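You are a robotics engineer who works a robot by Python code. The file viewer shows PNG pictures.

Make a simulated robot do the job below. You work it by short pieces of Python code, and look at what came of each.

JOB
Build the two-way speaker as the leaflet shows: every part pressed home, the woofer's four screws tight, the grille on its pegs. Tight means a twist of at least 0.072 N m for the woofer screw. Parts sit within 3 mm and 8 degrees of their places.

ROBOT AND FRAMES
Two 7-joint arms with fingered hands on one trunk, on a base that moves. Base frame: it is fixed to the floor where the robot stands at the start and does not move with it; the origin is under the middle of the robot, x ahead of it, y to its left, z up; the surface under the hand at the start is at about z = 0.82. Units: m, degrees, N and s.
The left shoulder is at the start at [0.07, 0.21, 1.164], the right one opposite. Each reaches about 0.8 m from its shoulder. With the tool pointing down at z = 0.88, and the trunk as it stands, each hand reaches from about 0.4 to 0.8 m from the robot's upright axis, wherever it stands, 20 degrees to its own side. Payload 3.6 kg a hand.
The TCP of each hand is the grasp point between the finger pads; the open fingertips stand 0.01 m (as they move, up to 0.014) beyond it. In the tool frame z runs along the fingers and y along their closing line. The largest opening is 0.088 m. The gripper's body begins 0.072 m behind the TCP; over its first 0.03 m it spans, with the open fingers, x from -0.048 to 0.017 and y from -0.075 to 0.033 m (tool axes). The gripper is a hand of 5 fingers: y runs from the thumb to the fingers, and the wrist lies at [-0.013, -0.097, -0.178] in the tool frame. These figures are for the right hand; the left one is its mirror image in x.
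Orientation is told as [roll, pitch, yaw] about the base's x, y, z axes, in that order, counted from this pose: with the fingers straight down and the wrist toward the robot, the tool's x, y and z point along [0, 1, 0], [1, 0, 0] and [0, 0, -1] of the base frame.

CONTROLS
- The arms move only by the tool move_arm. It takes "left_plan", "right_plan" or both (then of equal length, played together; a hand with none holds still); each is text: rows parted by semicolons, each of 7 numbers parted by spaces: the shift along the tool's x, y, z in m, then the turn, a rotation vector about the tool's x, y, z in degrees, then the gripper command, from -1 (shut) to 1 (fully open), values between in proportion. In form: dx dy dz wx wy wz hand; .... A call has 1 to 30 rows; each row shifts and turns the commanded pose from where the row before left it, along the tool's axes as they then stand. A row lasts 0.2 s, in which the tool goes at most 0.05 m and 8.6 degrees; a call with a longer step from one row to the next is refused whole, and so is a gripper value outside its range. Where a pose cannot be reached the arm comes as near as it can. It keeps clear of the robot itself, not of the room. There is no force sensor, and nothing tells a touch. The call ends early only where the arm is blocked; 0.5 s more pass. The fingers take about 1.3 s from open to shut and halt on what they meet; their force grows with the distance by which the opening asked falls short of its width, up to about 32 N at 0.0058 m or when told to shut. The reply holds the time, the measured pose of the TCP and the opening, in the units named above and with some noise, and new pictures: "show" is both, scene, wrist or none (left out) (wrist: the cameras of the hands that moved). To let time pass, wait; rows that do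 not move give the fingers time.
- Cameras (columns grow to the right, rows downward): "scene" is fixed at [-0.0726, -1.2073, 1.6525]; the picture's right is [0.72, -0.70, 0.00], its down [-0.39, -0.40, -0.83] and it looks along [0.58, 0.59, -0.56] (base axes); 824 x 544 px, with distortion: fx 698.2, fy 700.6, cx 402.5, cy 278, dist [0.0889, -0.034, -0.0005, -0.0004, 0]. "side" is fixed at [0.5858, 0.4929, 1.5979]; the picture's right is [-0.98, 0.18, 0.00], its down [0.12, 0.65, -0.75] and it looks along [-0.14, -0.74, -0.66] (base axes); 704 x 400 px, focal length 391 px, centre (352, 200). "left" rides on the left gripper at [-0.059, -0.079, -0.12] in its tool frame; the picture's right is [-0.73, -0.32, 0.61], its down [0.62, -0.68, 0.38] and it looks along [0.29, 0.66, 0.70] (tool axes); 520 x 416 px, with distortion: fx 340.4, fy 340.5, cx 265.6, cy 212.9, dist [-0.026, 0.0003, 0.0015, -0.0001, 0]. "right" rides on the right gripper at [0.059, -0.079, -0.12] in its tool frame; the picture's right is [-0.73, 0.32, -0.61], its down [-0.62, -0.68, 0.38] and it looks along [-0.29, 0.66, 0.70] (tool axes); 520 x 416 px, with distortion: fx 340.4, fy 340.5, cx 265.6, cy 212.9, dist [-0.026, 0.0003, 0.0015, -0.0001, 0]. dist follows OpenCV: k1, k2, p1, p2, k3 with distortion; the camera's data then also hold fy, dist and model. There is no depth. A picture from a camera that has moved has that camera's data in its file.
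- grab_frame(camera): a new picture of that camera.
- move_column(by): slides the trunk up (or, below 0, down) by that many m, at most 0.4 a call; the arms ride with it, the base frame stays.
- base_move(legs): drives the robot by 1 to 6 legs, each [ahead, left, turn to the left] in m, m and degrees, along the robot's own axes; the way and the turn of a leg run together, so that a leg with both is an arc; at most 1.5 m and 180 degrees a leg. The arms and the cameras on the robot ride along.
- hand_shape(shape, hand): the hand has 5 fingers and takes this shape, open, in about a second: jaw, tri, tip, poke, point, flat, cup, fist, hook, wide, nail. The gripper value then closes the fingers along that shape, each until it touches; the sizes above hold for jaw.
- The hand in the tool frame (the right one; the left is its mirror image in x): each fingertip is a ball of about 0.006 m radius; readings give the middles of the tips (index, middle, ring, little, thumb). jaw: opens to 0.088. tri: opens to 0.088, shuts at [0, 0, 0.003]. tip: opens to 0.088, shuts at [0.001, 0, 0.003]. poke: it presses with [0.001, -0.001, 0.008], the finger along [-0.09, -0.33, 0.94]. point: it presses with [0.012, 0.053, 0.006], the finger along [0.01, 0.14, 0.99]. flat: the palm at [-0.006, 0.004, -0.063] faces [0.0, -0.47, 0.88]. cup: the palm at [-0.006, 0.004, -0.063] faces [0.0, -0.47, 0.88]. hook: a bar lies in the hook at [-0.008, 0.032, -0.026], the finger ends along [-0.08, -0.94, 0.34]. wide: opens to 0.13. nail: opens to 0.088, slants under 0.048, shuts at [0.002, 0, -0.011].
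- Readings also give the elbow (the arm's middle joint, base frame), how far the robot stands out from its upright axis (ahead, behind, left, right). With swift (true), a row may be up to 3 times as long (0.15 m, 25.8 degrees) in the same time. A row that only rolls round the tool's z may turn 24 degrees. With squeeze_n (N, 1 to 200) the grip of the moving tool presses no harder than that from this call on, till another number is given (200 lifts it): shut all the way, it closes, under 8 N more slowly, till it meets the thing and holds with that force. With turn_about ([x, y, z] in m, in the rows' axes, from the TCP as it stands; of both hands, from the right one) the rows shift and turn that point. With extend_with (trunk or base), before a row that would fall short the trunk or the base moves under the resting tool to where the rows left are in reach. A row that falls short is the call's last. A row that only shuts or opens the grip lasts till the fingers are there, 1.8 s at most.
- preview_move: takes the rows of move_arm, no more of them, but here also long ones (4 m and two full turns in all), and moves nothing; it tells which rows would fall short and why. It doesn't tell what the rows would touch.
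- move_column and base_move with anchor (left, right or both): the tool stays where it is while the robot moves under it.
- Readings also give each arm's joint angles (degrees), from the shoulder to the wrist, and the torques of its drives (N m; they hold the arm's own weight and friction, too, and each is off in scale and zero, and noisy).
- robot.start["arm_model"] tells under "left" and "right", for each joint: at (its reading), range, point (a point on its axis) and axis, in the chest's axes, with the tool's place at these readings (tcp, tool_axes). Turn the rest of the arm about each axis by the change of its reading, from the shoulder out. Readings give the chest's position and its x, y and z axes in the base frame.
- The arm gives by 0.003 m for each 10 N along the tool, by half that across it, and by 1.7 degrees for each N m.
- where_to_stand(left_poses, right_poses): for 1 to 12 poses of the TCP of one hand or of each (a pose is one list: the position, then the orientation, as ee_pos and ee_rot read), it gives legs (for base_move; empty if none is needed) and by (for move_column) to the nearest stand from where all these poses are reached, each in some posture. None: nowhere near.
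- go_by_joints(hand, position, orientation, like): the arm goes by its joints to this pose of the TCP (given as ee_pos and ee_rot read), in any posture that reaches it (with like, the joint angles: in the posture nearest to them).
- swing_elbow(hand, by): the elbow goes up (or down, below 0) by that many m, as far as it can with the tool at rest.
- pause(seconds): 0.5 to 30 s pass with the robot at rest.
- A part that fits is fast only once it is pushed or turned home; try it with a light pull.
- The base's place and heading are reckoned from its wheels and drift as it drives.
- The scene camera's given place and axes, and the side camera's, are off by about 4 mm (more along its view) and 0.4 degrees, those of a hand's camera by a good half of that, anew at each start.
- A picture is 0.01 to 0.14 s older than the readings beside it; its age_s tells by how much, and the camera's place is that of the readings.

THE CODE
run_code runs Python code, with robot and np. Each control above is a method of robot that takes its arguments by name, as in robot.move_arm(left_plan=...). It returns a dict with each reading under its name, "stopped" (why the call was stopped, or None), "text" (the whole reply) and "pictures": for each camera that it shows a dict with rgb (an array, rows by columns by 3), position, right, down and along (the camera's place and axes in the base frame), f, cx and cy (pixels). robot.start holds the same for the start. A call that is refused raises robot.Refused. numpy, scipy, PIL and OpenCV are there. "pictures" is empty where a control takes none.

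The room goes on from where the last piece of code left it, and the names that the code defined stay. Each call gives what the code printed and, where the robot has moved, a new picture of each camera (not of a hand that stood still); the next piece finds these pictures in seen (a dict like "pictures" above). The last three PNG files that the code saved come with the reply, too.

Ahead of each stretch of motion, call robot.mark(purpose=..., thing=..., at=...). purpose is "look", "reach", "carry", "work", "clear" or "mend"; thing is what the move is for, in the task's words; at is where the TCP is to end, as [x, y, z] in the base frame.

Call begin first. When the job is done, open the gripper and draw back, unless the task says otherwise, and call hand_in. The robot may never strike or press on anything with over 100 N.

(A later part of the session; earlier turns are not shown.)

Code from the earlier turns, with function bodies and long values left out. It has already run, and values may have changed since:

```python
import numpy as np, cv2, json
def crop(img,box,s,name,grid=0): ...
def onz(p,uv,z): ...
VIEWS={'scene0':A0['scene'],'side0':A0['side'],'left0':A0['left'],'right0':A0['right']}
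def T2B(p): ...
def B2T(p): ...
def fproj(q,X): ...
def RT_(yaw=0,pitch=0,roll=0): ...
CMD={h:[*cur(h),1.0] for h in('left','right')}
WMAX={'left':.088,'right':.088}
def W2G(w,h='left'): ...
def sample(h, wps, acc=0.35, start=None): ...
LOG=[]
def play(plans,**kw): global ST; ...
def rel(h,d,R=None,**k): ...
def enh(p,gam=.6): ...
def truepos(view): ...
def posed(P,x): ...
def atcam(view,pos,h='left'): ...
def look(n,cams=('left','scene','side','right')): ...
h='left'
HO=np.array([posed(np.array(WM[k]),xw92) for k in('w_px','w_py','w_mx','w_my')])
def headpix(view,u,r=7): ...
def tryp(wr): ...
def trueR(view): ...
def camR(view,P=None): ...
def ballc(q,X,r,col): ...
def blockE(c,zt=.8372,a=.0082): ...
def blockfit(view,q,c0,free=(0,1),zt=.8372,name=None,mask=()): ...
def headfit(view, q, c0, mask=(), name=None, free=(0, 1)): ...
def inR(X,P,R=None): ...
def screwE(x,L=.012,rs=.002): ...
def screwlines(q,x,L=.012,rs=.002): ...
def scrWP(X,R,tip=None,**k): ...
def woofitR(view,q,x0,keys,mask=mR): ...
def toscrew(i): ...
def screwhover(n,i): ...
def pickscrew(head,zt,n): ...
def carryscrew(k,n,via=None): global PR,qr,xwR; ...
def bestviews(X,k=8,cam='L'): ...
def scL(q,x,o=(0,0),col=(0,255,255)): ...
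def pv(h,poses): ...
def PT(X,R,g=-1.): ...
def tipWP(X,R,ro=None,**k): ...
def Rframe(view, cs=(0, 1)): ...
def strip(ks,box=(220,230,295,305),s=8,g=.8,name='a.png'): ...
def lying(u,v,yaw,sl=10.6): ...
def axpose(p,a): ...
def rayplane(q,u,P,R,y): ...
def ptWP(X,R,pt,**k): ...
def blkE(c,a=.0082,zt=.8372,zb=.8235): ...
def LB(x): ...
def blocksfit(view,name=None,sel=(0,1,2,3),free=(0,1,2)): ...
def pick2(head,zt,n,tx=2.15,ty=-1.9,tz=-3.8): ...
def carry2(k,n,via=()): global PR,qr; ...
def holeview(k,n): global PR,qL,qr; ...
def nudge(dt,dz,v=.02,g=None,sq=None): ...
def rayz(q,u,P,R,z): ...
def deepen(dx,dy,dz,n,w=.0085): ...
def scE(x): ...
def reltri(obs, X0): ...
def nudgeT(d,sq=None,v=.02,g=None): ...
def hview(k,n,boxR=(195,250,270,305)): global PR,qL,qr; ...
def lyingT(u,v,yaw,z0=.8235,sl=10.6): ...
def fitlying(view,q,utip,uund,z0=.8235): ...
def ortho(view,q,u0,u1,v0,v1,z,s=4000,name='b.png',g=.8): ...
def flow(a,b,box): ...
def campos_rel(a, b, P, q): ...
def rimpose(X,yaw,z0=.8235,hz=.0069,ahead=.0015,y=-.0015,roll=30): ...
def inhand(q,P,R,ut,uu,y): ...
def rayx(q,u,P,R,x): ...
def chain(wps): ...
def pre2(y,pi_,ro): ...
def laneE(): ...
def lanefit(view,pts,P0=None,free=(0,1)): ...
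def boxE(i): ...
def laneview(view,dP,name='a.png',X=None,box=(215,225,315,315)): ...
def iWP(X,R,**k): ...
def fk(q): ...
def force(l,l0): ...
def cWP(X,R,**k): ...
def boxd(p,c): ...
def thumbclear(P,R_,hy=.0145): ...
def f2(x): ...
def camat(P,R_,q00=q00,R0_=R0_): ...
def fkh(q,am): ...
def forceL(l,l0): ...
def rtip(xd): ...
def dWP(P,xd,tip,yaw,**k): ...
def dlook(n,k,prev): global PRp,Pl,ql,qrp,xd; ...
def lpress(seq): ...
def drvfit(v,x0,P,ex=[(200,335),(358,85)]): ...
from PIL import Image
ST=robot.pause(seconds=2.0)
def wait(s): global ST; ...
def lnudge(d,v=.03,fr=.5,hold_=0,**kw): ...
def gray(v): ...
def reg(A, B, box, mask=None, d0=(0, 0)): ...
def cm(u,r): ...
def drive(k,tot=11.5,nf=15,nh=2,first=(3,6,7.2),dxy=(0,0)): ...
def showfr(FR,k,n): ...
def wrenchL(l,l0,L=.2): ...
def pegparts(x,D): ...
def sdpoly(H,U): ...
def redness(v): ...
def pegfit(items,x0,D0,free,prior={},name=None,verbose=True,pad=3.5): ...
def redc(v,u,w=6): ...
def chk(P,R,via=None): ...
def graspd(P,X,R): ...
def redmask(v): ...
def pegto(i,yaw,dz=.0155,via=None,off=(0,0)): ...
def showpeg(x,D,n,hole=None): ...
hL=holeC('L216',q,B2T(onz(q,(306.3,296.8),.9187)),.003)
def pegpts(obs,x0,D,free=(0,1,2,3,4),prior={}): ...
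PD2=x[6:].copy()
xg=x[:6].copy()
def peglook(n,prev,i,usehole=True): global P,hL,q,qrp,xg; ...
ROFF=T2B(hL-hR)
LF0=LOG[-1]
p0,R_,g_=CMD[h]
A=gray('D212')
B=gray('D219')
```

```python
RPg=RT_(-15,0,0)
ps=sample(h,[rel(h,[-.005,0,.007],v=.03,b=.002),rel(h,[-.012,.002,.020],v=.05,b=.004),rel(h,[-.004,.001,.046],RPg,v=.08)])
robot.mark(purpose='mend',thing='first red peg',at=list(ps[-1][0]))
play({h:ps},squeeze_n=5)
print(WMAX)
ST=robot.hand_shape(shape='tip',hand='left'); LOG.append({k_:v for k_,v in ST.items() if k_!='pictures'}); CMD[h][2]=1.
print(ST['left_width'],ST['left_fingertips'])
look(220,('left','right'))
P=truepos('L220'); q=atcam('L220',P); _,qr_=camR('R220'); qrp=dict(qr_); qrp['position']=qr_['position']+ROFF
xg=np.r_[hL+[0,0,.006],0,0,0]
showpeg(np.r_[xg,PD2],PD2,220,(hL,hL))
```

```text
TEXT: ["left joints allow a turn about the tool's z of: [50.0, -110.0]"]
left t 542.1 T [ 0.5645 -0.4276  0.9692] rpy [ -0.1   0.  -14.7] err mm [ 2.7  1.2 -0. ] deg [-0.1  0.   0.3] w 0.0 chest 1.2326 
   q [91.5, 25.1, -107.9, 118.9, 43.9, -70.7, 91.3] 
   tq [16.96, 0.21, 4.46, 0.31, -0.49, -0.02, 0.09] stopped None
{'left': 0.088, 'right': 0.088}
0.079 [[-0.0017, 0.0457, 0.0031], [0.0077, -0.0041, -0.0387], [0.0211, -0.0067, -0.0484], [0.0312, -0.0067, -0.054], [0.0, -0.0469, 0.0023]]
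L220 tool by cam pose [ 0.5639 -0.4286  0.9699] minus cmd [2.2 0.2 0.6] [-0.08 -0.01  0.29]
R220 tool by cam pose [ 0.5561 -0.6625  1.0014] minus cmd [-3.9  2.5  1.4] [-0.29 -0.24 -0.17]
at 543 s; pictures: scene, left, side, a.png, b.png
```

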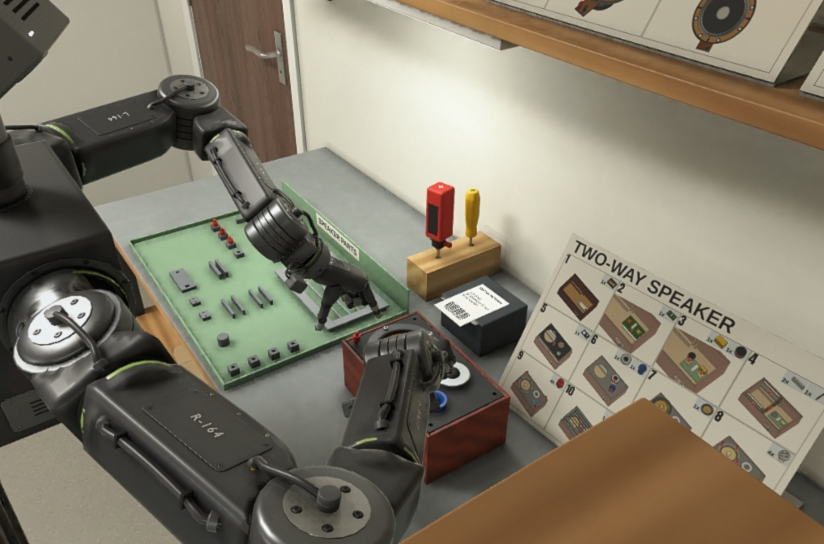

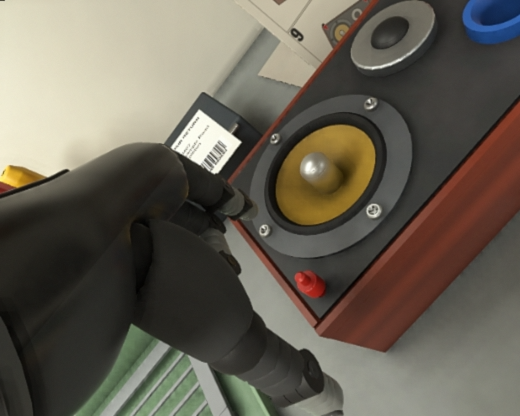

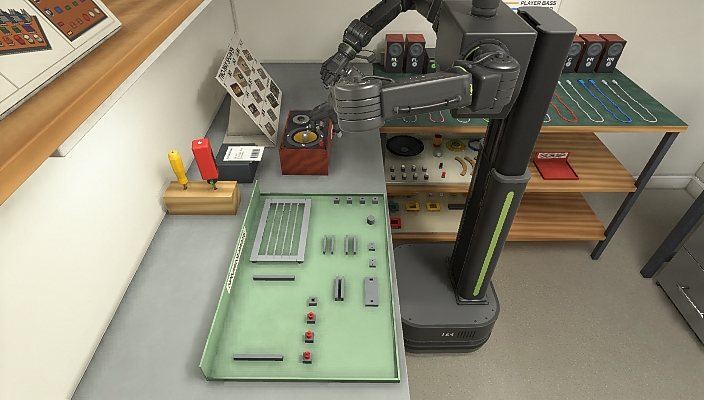

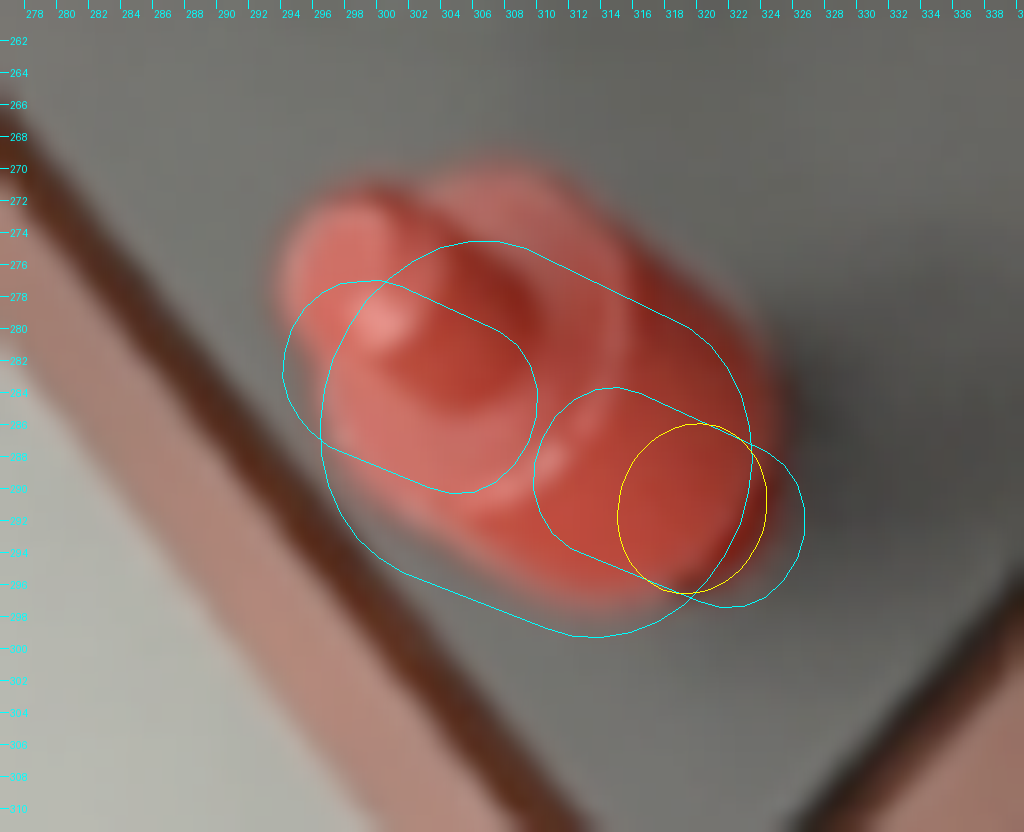

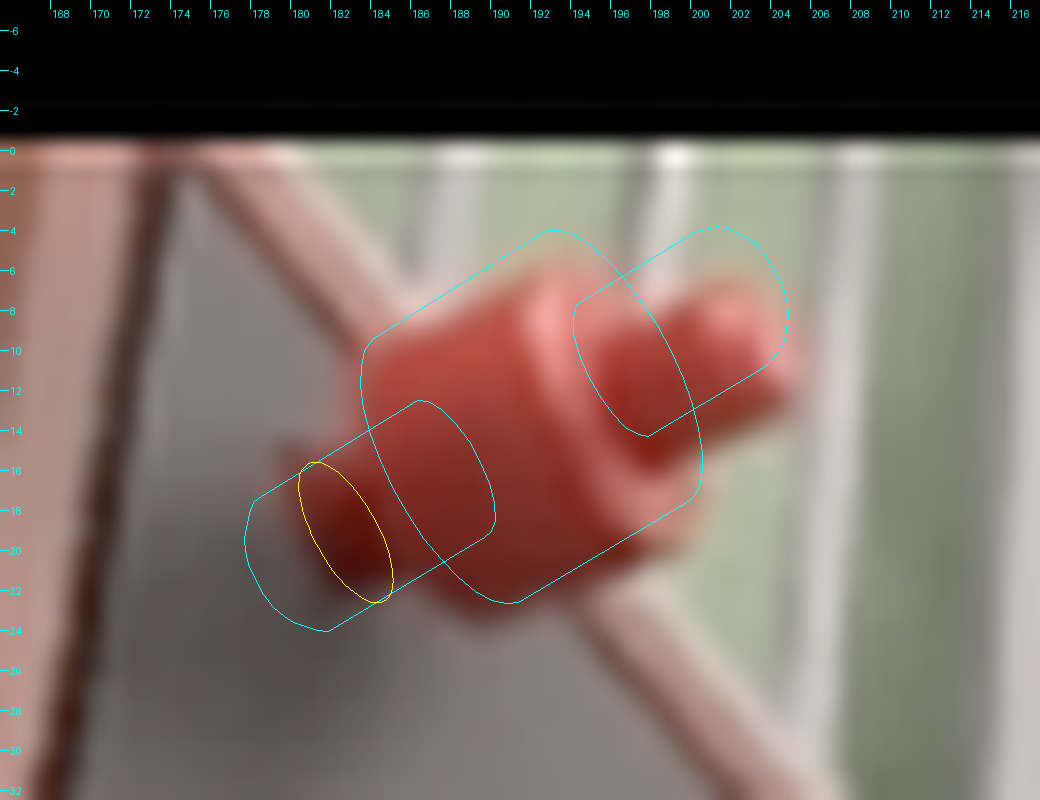

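```python
def headXY(v,qq,k_):
    X=HO[k_]+[0,0,.0025]; u,_=headpix(v,fproj(qq,T2B(X))[0],r=9); return B2T(onz(qq,u,X[2]))
q216=atcam('L216',truepos('L216')); LM={2:headXY('L216',q216,2),3:headXY('L216',q216,3),0:headXY('L216',q216,0)}; print(LM)
def regL(v,ks=(2,)):
    P=truepos(v); qq=atcam(v,P); d=np.mean([LM[k_]-headXY(v,qq,k_) for k_ in ks],0); P=P+d; print('L shift',(d*1000).round(1)); return P,atcam(v,P)
_,q_=camR('R216'); QR0=dict(q_); QR0['position']=q_['position']+ROFF
def regR(v,box=(165,25,215,110),ref='R216',Q=None):
    s=reg(gray(ref),gray(v),box); qq=dict(QR0 if Q is None else Q); qq['cx']=qq['cx']+s[0]; qq['cy']=qq['cy']+s[1]; print('R shift',s.round(2)); return qq
P,q=regL('L220'); qrp=regR('R220',(160,30,215,110))
redcab=lambda U: np.ones(len(U),bool)
x=pegfit([('L220',q,[]),('R220',qrp,[[(170,-2),(180,-2),(187,8),(181,12)],[(192,22),(197,20),(210,36),(200,36)],[(170,10),(181,13),(186,24),(176,30)]])],np.r_[hL+[.001,-.001,.006],3,7,0],np.r_[PD2[:5],0],[0,1,2,3,4],name='a.png')
print((x[:3]-hL)*1000,(posed(np.array([0,0,-.0055]),x)-hL)*1000)
```

```text
{2: array([ 0.5761, -0.4821,  0.9247]), 3: array([ 0.6274, -0.5362,  0.9247]), 0: array([ 0.6821, -0.484 ,  0.9252])}
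L shift [0.4 0.1 0. ]
R shift [ 0.03 -0.04]
peg [ 0.5723 -0.4296  0.9254] [3.3 7.9 0. ] [5.7 9.3 2.8 8.2 2.9 0. ] rms 0.142 sd [0.14 0.09 0.14 0.57 0.78]
[-0.0086 -1.1645  6.6978] [-0.7609 -0.8477  1.2587]
at 543 s; pictures: a.png
```

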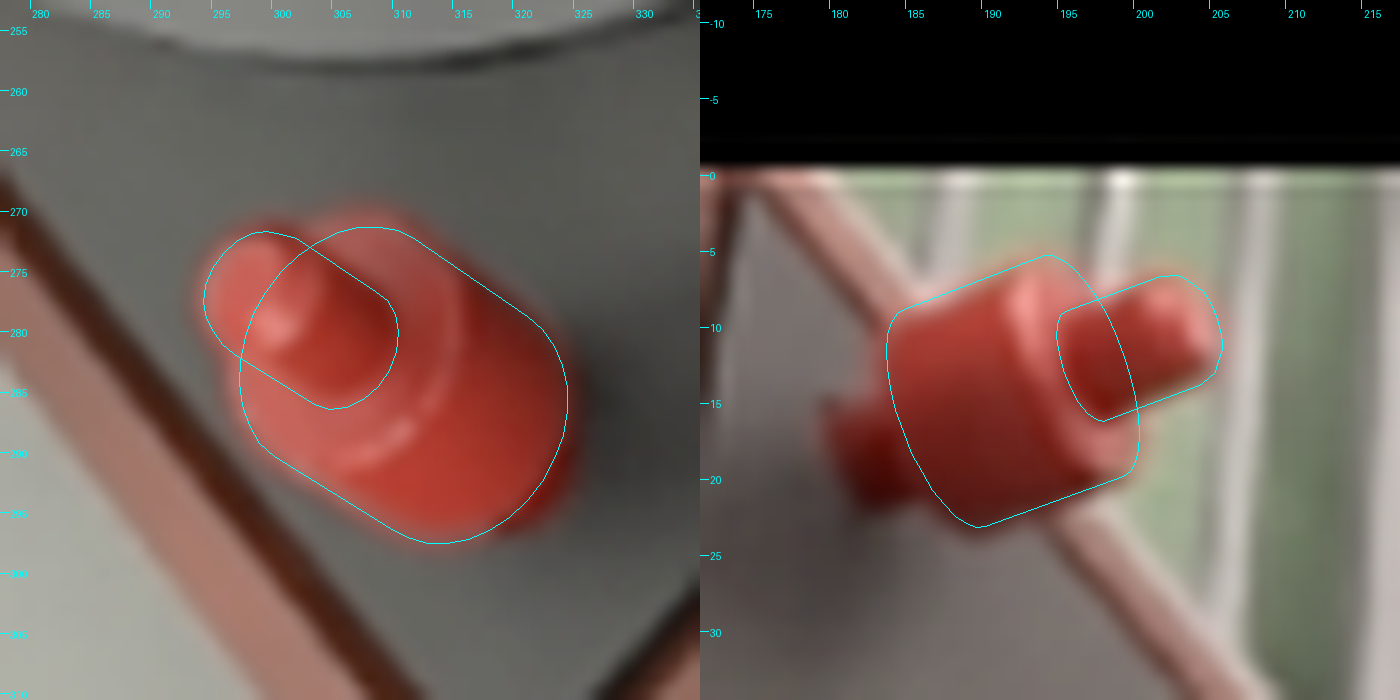

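```python
xg=x[:6].copy(); stud=posed(np.array([0,0,.0093+.0056]),xg)+[.0003,.0004,0]
d=stud+[0,0,.0035]-B2T(CMD[h][1]@np.array([-.0006,0,0]))-P; print(d*1000)
GT=W2G(.014)
ps=sample(h,[rel(h,d*[1,1,.25],v=.025,b=.003,g=GT),rel(h,d,v=.04,g=GT)]); print(len(ps),[round(p[2],2) for p in ps])
robot.mark(purpose='mend',thing='first red peg',at=list(ps[-1][0]))
play({h:ps}); print(ST['left_width'],np.array(ST['left_fingertips'])[[0,4]]*1000)
look(221,('left','right')); P,q=regL('L221'); qrp=regR('R221',(160,40,215,110)); showpeg(np.r_[xg,PD2],PD2,221,(hL,hL)); print('stud in tool',CMD[h][1].T@T2B(stud-P)*1000)
```

```text
[ 10.3207  -0.6316 -25.9505]
6 [0.51, -0.09, -0.68, -0.68, -0.68, -0.68]
TEXT: ["left joints allow a turn about the tool's z of: [50.0, -110.0]"]
left t 545.0 T [ 0.5755 -0.4279  0.9448] rpy [ -0.1   0.  -14.7] err mm [3.4 1.6 1.5] deg [-0.1  0.   0.3] w 0.0148 chest 1.2326 
   q [88.2, 24.3, -109.2, 114.9, 40.6, -68.3, 90.6] 
   tq [16.91, 0.2, 4.62, 0.36, -0.47, -0.02, 0.08] stopped None
0.0148 [[ -0.5  12.1   3. ]
 [ -0.1 -14.1   1.9]]
L221 tool by cam pose [ 0.575  -0.4299  0.9439] minus cmd [ 2.9 -0.5  0.7] [-0.09  0.01  0.25]
R221 tool by cam pose [ 0.5561 -0.6626  1.0014] minus cmd [-3.9  2.4  1.4] [-0.29 -0.25 -0.17]
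L shift [-0.3  0.5  0. ]
R shift [-0.03 -0.05]
stud in tool [-0.8139  0.1532  4.3823]
at 545 s; pictures: scene, left, side, a.png, b.png
```

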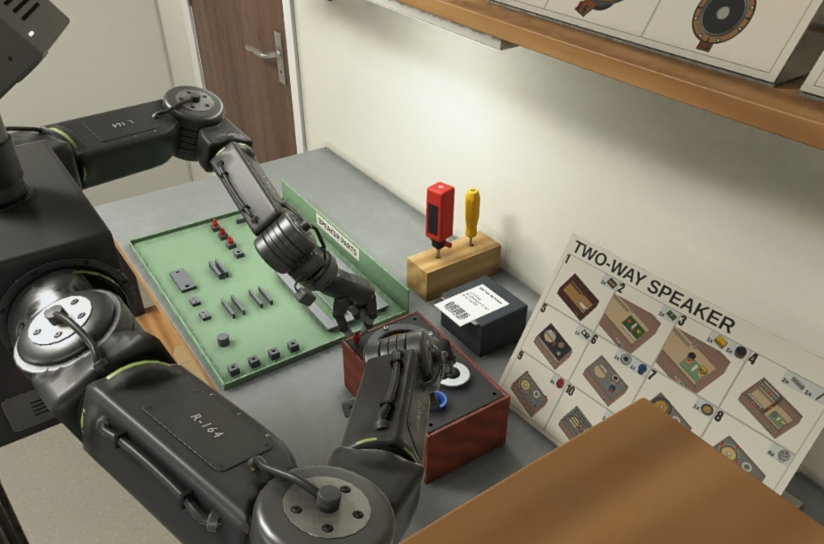

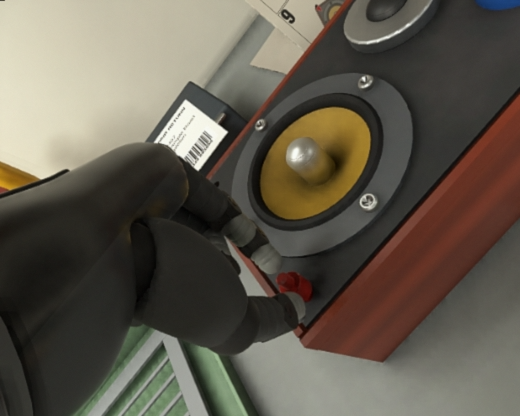

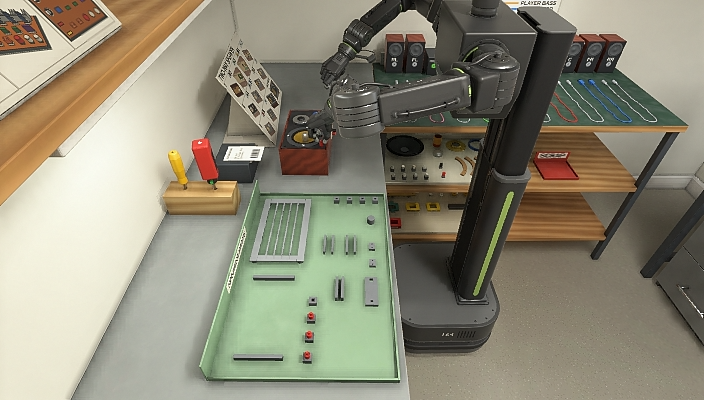

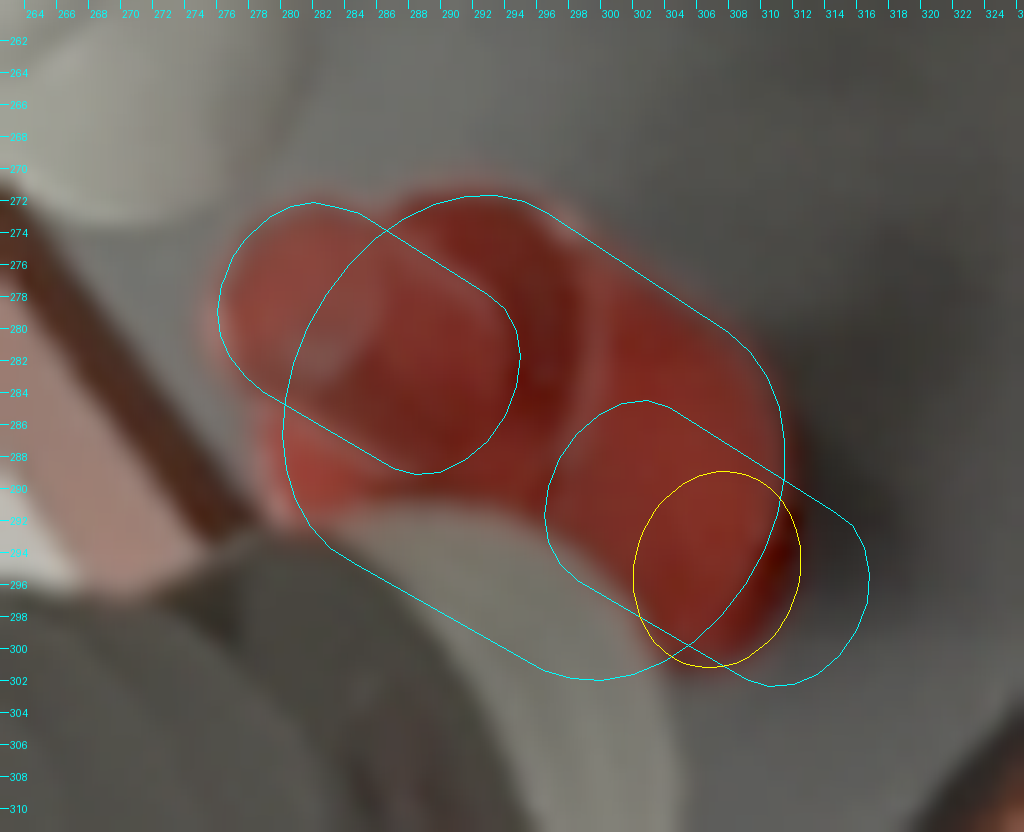

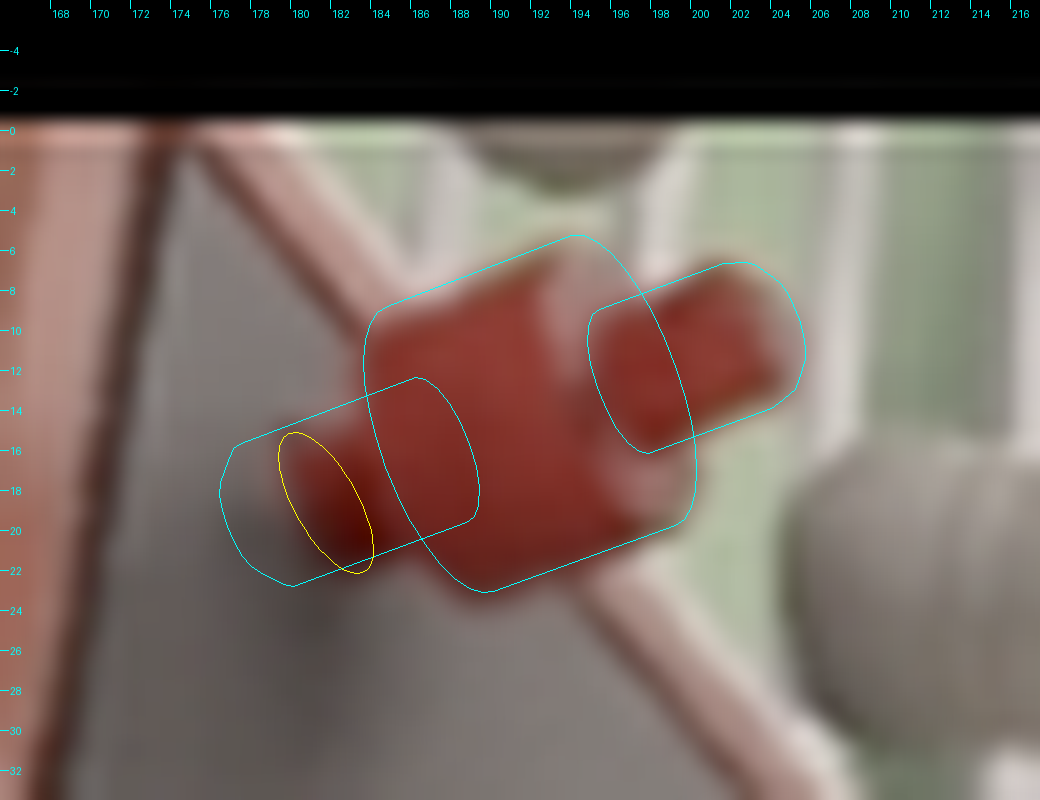

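```python
a=CMD[h]; p1=a[0]+a[1]@np.array([-.0003,.0006,.0016])
play({h:[(p1,a[1],-1.)]},squeeze_n=5); print(ST['left_width'],np.array(ST['left_fingertips'])[[0,4]]*1000)
LF0=LOG[-1]
robot.mark(purpose='work',thing='press the first red peg home',at=list(p1-[0,0,.008]))
lnudge((-2.4,1.6,-3),v=.015,fr=.2); print(forceL(LOG[-1],LF0),np.array(ST['left_fingertips'])[[0,4]]*1000)
look(222,('left','right')); P,q=regL('L222'); qrp=regR('R222',(160,40,215,110)); showpeg(np.r_[hL+[0,0,.005],0,0,0,PD2],PD2,222,(hL,hL))
```

```text
TEXT: ["left joints allow a turn about the tool's z of: [50.0, -110.0]"]
left t 545.8 T [ 0.5756 -0.4283  0.9443] rpy [ -0.1   0.  -14.7] err mm [3.1 1.6 2.6] deg [-0.1  0.   0.3] w 0.0001 chest 1.2327 
   q [88.1, 24.2, -109.2, 114.7, 40.5, -68.3, 90.6] 
   tq [16.06, -0.94, 3.79, 0.2, -0.11, 0.1, 0.02] stopped None
0.0001 [[ -0.8   6.4   4.3]
 [  0.4 -10.7   2.2]]
TEXT: ["left joints allow a turn about the tool's z of: [50.0, -110.0]"]
left t 546.6 T [ 0.5729 -0.4275  0.9423] rpy [ -0.3  -0.2 -14.9] err mm [2.7 0.8 3.6] deg [-0.3 -0.1  0.1] w 0.0009 chest 1.2324 
   q [87.8, 24.4, -109.2, 115.2, 39.9, -68.5, 91.0] 
   tq [12.64, 0.28, 2.36, 0.38, 0.12, -0.02, 0.02] stopped None
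(array([-0.2, -0.5,  6.1]), array([-1.07,  0.91,  0.86,  0.46, -0.3 ,  0.05,  0.06])) [[-1.6  5.9  3. ]
 [ 0.2 -7.7  3.3]]
L222 tool by cam pose [ 0.5727 -0.4296  0.9401] minus cmd [ 2.5 -1.3  1.4] [-0.1  -0.1   0.23]
R222 tool by cam pose [ 0.5557 -0.6625  1.0016] minus cmd [-4.3  2.5  1.6] [-0.29 -0.27 -0.17]
L shift [1.1 0.4 0. ]
R shift [0.15 0.31]
at 547 s; pictures: scene, left, side, a.png, b.png
```

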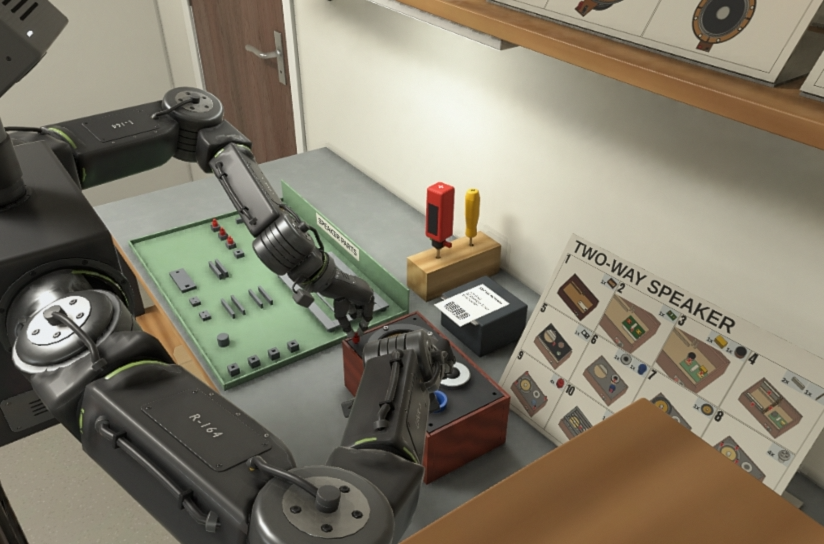

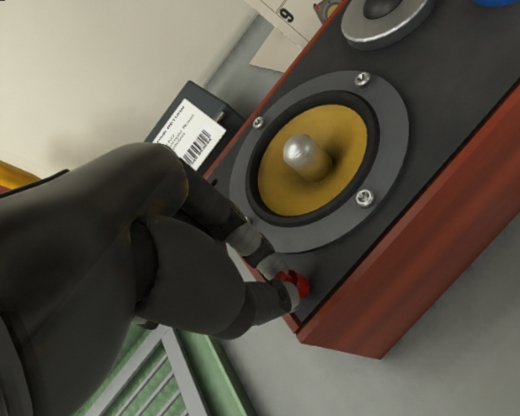

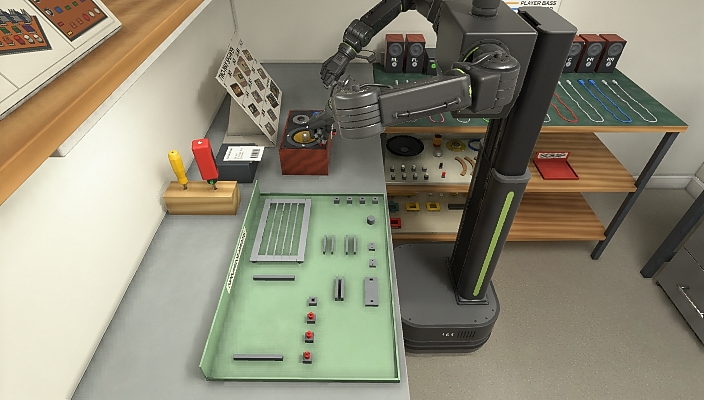

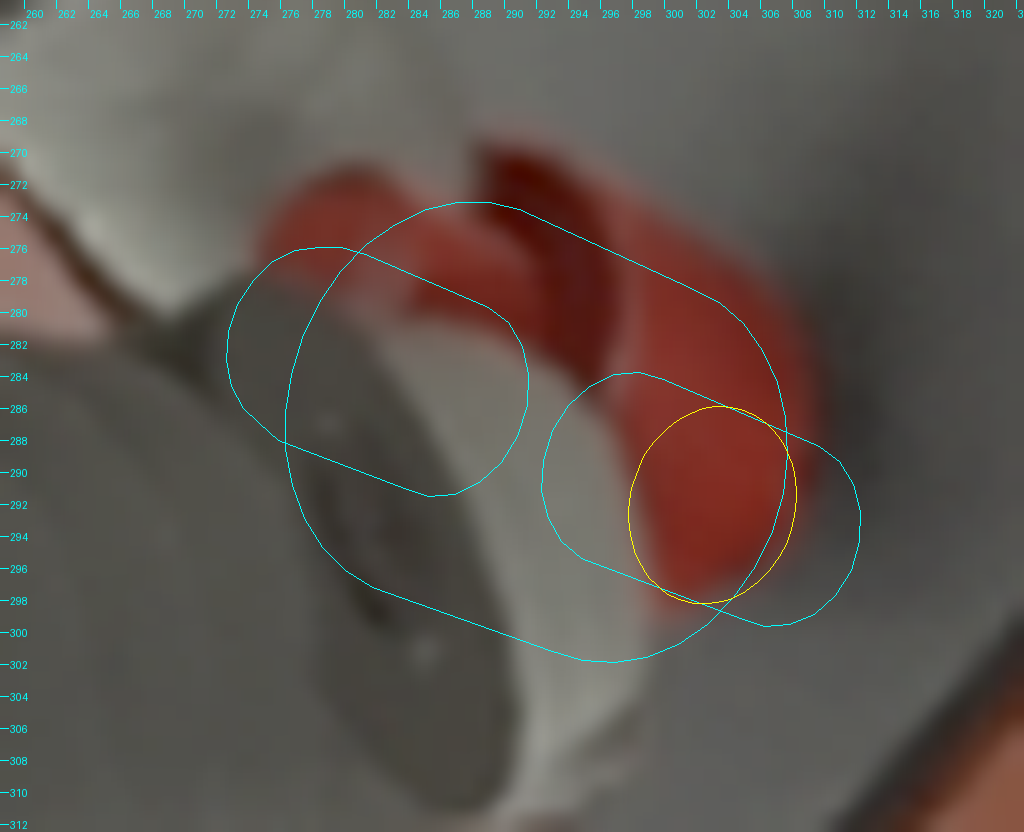

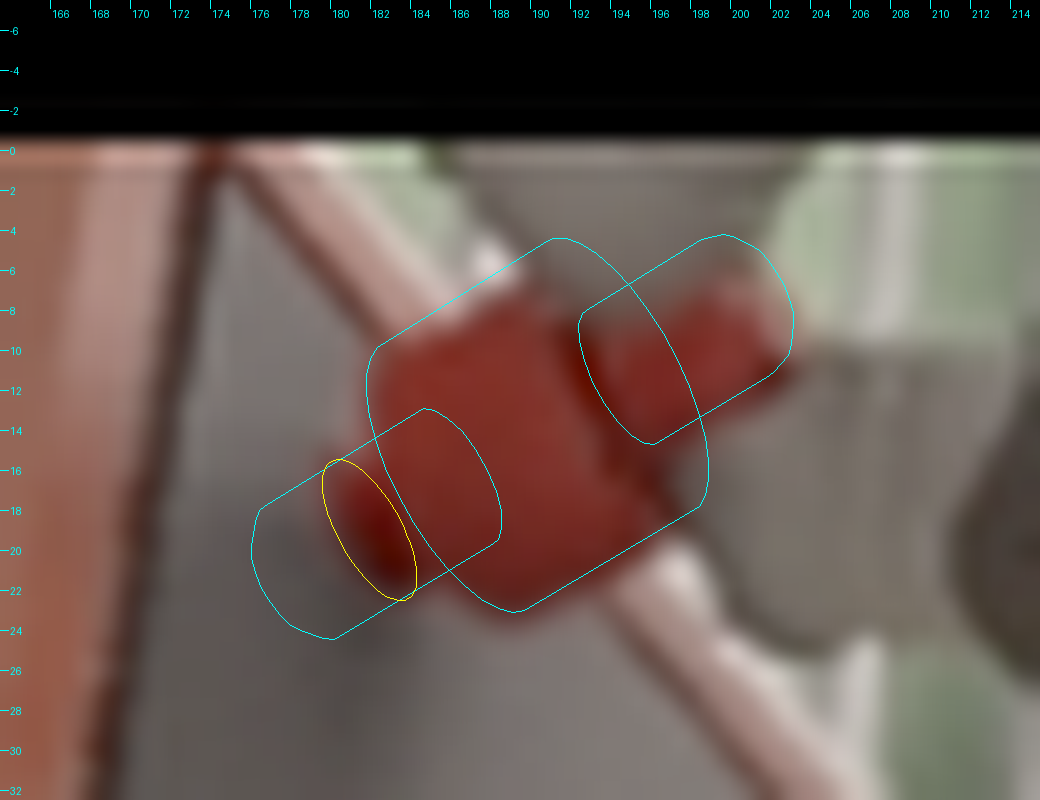

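```python
obs=[(q,1,[(274.3,276),(276,272.5),(280,270.5)]),(q,0,[(289,269),(294,270.3),(300,273.5),(305,277),(308.5,281.5),(310,286),(308.8,291),(301,298.8)]),
     (qrp,0,[(182,12),(183,9.7),(186,8.6),(189,7),(186,22),(189,23.8),(193,22.3),(196.5,20)]),(qrp,1,[(200,6.6),(202.3,7.8),(203.3,11),(200,13.4)])]
x=pegpts(obs,np.r_[hL+[0,-.001,.005],4,5,0],PD2); showpeg(x,PD2,222,(hL,hL))
print('base',(x[:3]-hL)*1000,'at hole',(posed(np.array([0,0,-.005]),x)-hL)*1000,'stud',(posed(np.array([0,0,.015]),x)-hL)*1000,'stud in tool',CMD[h][1].T@T2B(posed(np.array([0,0,.015]),x)-P)*1000)
```

```text
peg [ 0.5718 -0.4301  0.9244] [2.8 4.7 0. ] [ 5.7  9.3  2.8  8.2  2.9 10. ] res [ 0.2  0.2  0.1  0.6 -0.1  0.2 -0.1 -0.5  0.3  0.1 -0.1  0.2  0.2 -0.1  0.1  0.   0.   0.2 -0.5 -0.1 -0.5 -0.8 -1.3] sd [0.17 0.16 0.22 1.1  1.11]
base [-0.5681 -1.639   5.6866] at hole [-0.9819 -1.3983  0.7096] stud [ 0.6732 -2.3608 20.6177] stud in tool [-1.9117 -0.2524  2.0299]
at 547 s; pictures: a.png, b.png
```

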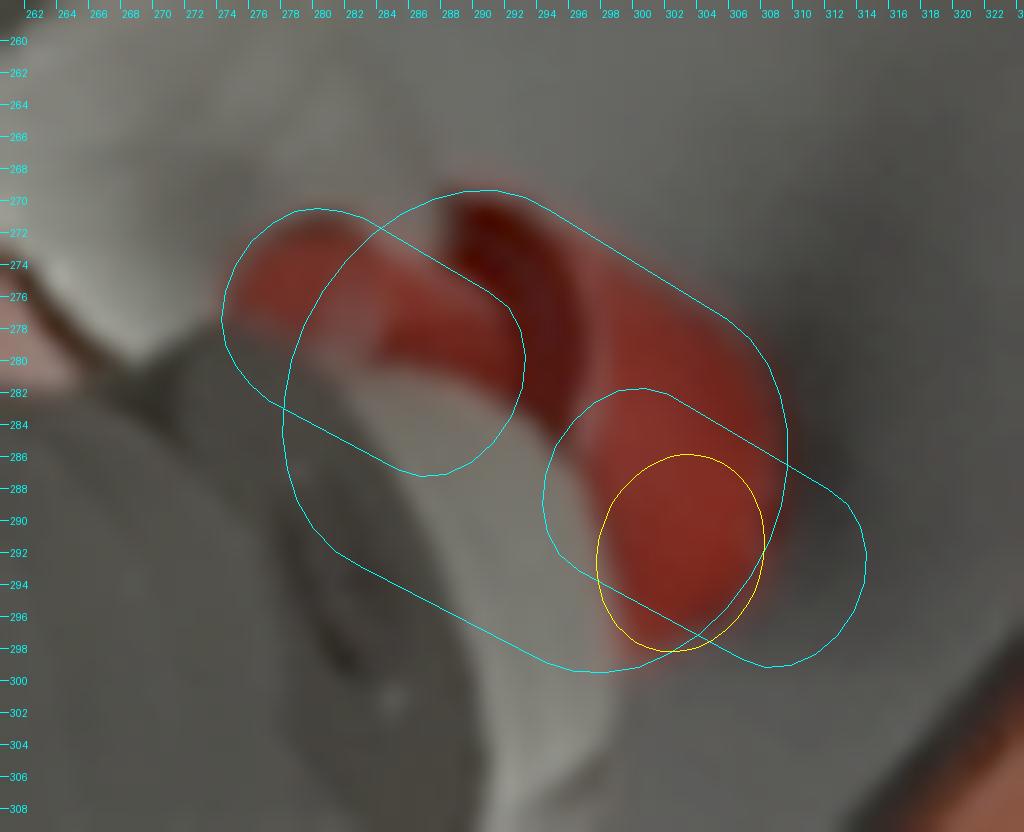

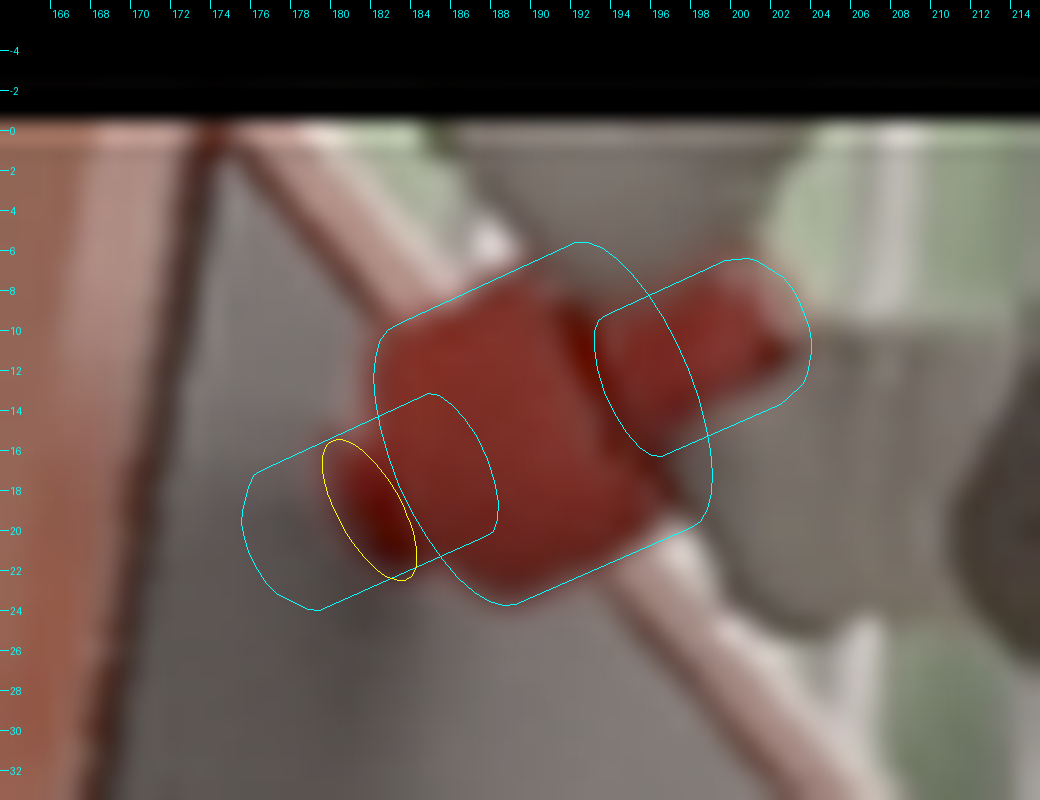

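```python
p0,R_,g_=CMD[h]; play({h:[(p0+T2B(np.array([-1.4*min(1,z/3),.4*min(1,z/3),-z])/1000),R_,g_) for z in (1.5,3.5,5.5,7.5,9)]})
print(forceL(LOG[-1],LF0),np.array(ST['left_fingertips'])[[0,4]]*1000)
look(223,('left','right')); P,q=regL('L223'); qrp=regR('R223',(160,40,215,110)); showpeg(np.r_[hL+[0,0,0],0,0,0,PD2],PD2,223,(hL,hL))
```

```text
TEXT: ["left joints allow a turn about the tool's z of: [50.0, -120.0]"]
left t 547.9 T [ 0.5729 -0.4281  0.9365] rpy [ -0.3  -0.4 -14.7] err mm [ 4.1 -0.2  6.8] deg [-0.4 -0.3  0.3] w 0.0008 chest 1.232 
   q [86.9, 24.4, -109.5, 114.8, 38.7, -68.3, 91.2] 
   tq [8.52, -1.26, 0.03, 0.44, 0.9, 0.29, -0.05] stopped None
(array([-0.2,  2.7, 15.8]), array([-1.32,  0.59,  1.2 ,  0.3 , -0.27, -0.18, -0.03])) [[-1.6  5.9  3. ]
 [ 1.3 -8.1  3.5]]
L223 tool by cam pose [ 0.5721 -0.4282  0.9359] minus cmd [ 3.3 -0.3  6.2] [-0.17 -0.39  0.21]
R223 tool by cam pose [ 0.5566 -0.6636  1.0025] minus cmd [-3.4  1.4  2.5] [-0.24 -0.32 -0.16]
L shift [0.7 0.7 0. ]
R shift [0.22 0.94]
at 548 s; pictures: scene, left, side, a.png, b.png
```

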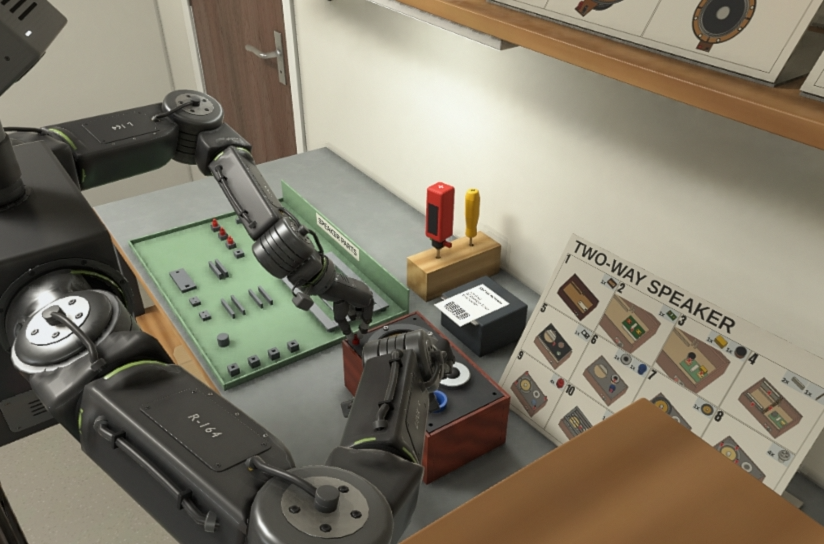

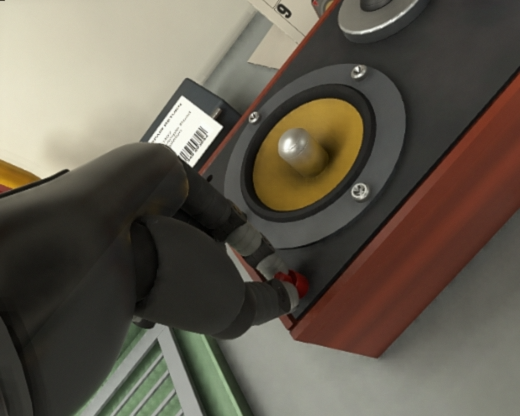

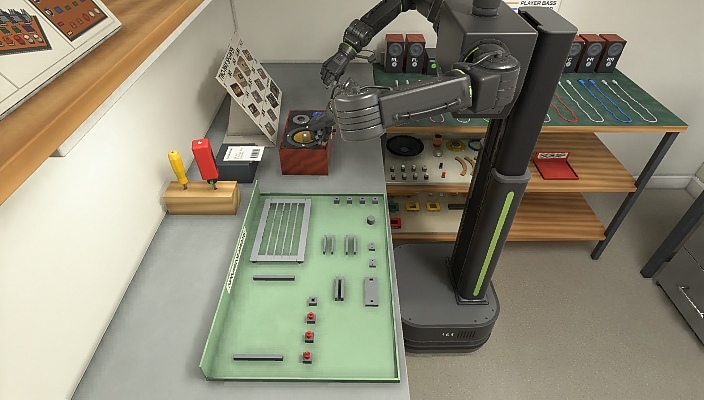

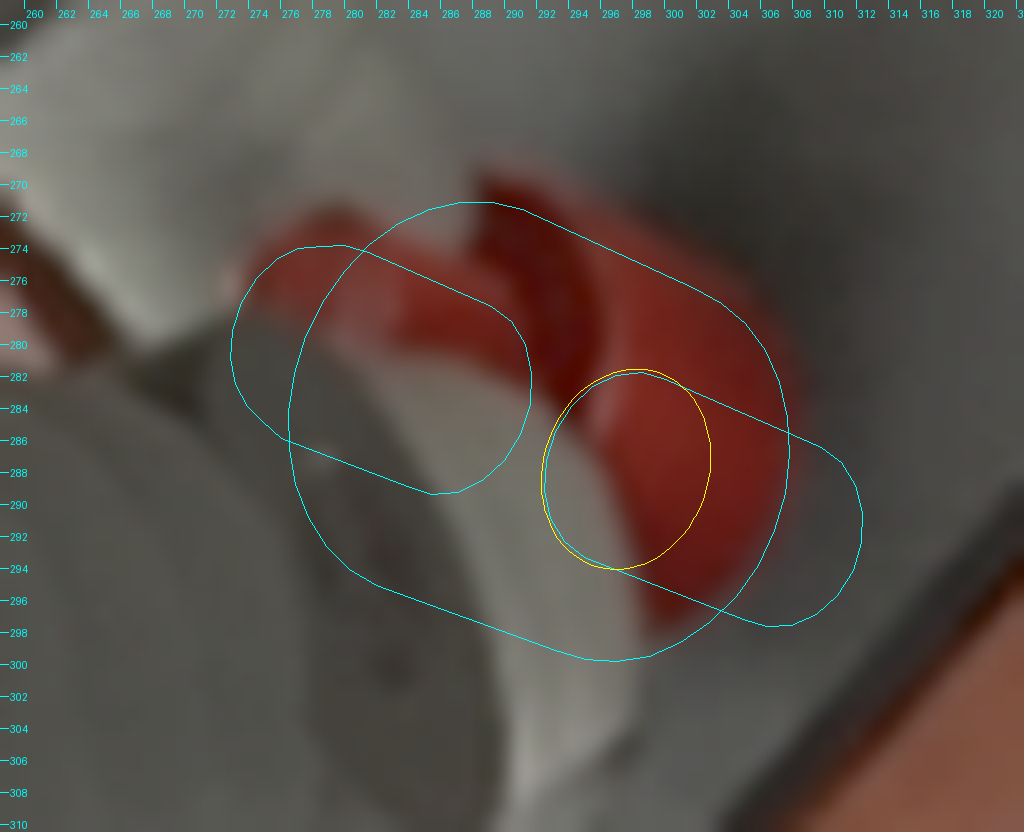

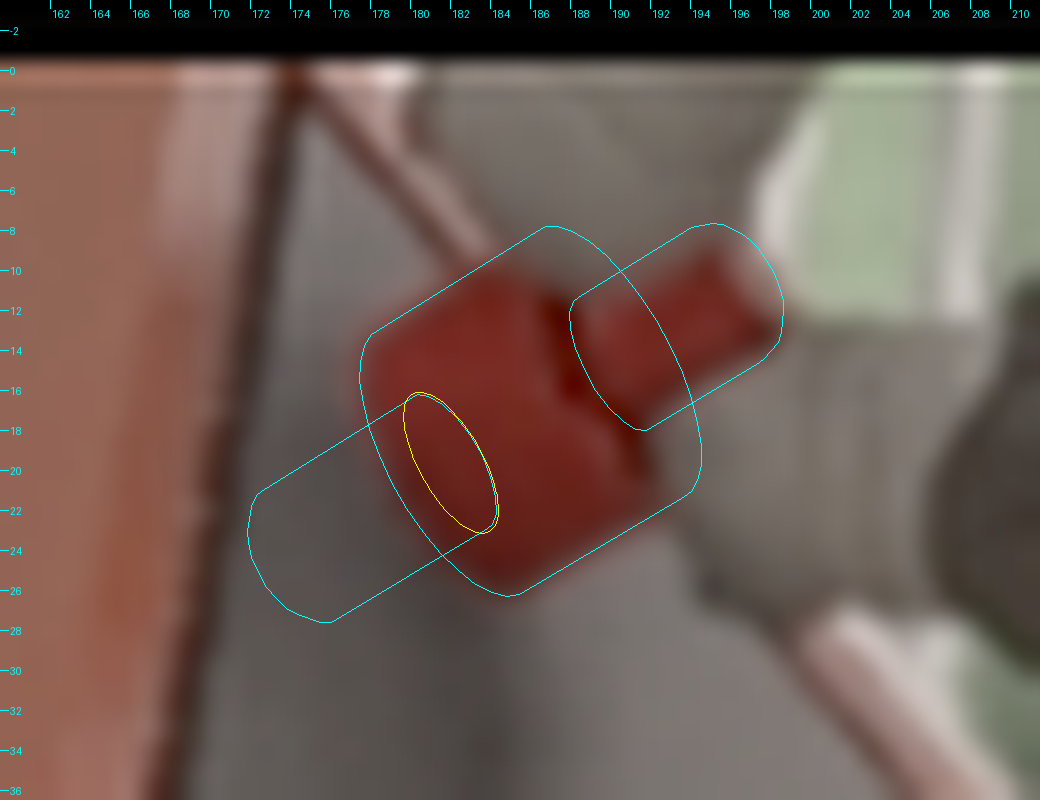

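```python
lpress([1.5,2.2,0,-4,-7.2]); print(forceL(LOG[-1],LF0),np.array(ST['left_fingertips'])[[0,4]]*1000)
look(224,('left','right')); P,q=regL('L224'); qrp=regR('R224',(160,40,215,110)); showpeg(np.r_[hL+[0,0,0],0,0,0,PD2],PD2,224,(hL,hL))
```

```text
TEXT: ["left joints allow a turn about the tool's z of: [50.0, -120.0]"]
left t 549.2 T [ 0.5734 -0.4259  0.9362] rpy [ -0.2  -0.1 -14.7] err mm [ 4.6  2.  -0.7] deg [-0.2 -0.   0.3] w 0.0026 chest 1.2286 
   q [88.5, 24.3, -110.3, 115.3, 39.8, -67.9, 91.8] 
   tq [16.5, -0.33, 4.37, 0.83, -0.12, 0.05, 0.06] stopped None
(array([ 1.7, -1.5, -2.9]), array([-0.21,  0.38,  0.14,  0.15, -0.07,  0.1 ,  0.07])) [[-1.6  5.9  3. ]
 [-0.5 -7.5  2.5]]
L224 tool by cam pose [ 0.5729 -0.4272  0.9372] minus cmd [4.1 0.7 0.4] [-0.06 -0.1   0.25]
R224 tool by cam pose [ 0.5573 -0.6633  1.0009] minus cmd [-2.7  1.7  0.9] [-0.18 -0.24 -0.22]
L shift [ 0.7 -0.7  0. ]
R shift [-0.3  -0.56]
at 549 s; pictures: scene, side, a.png, b.png
```

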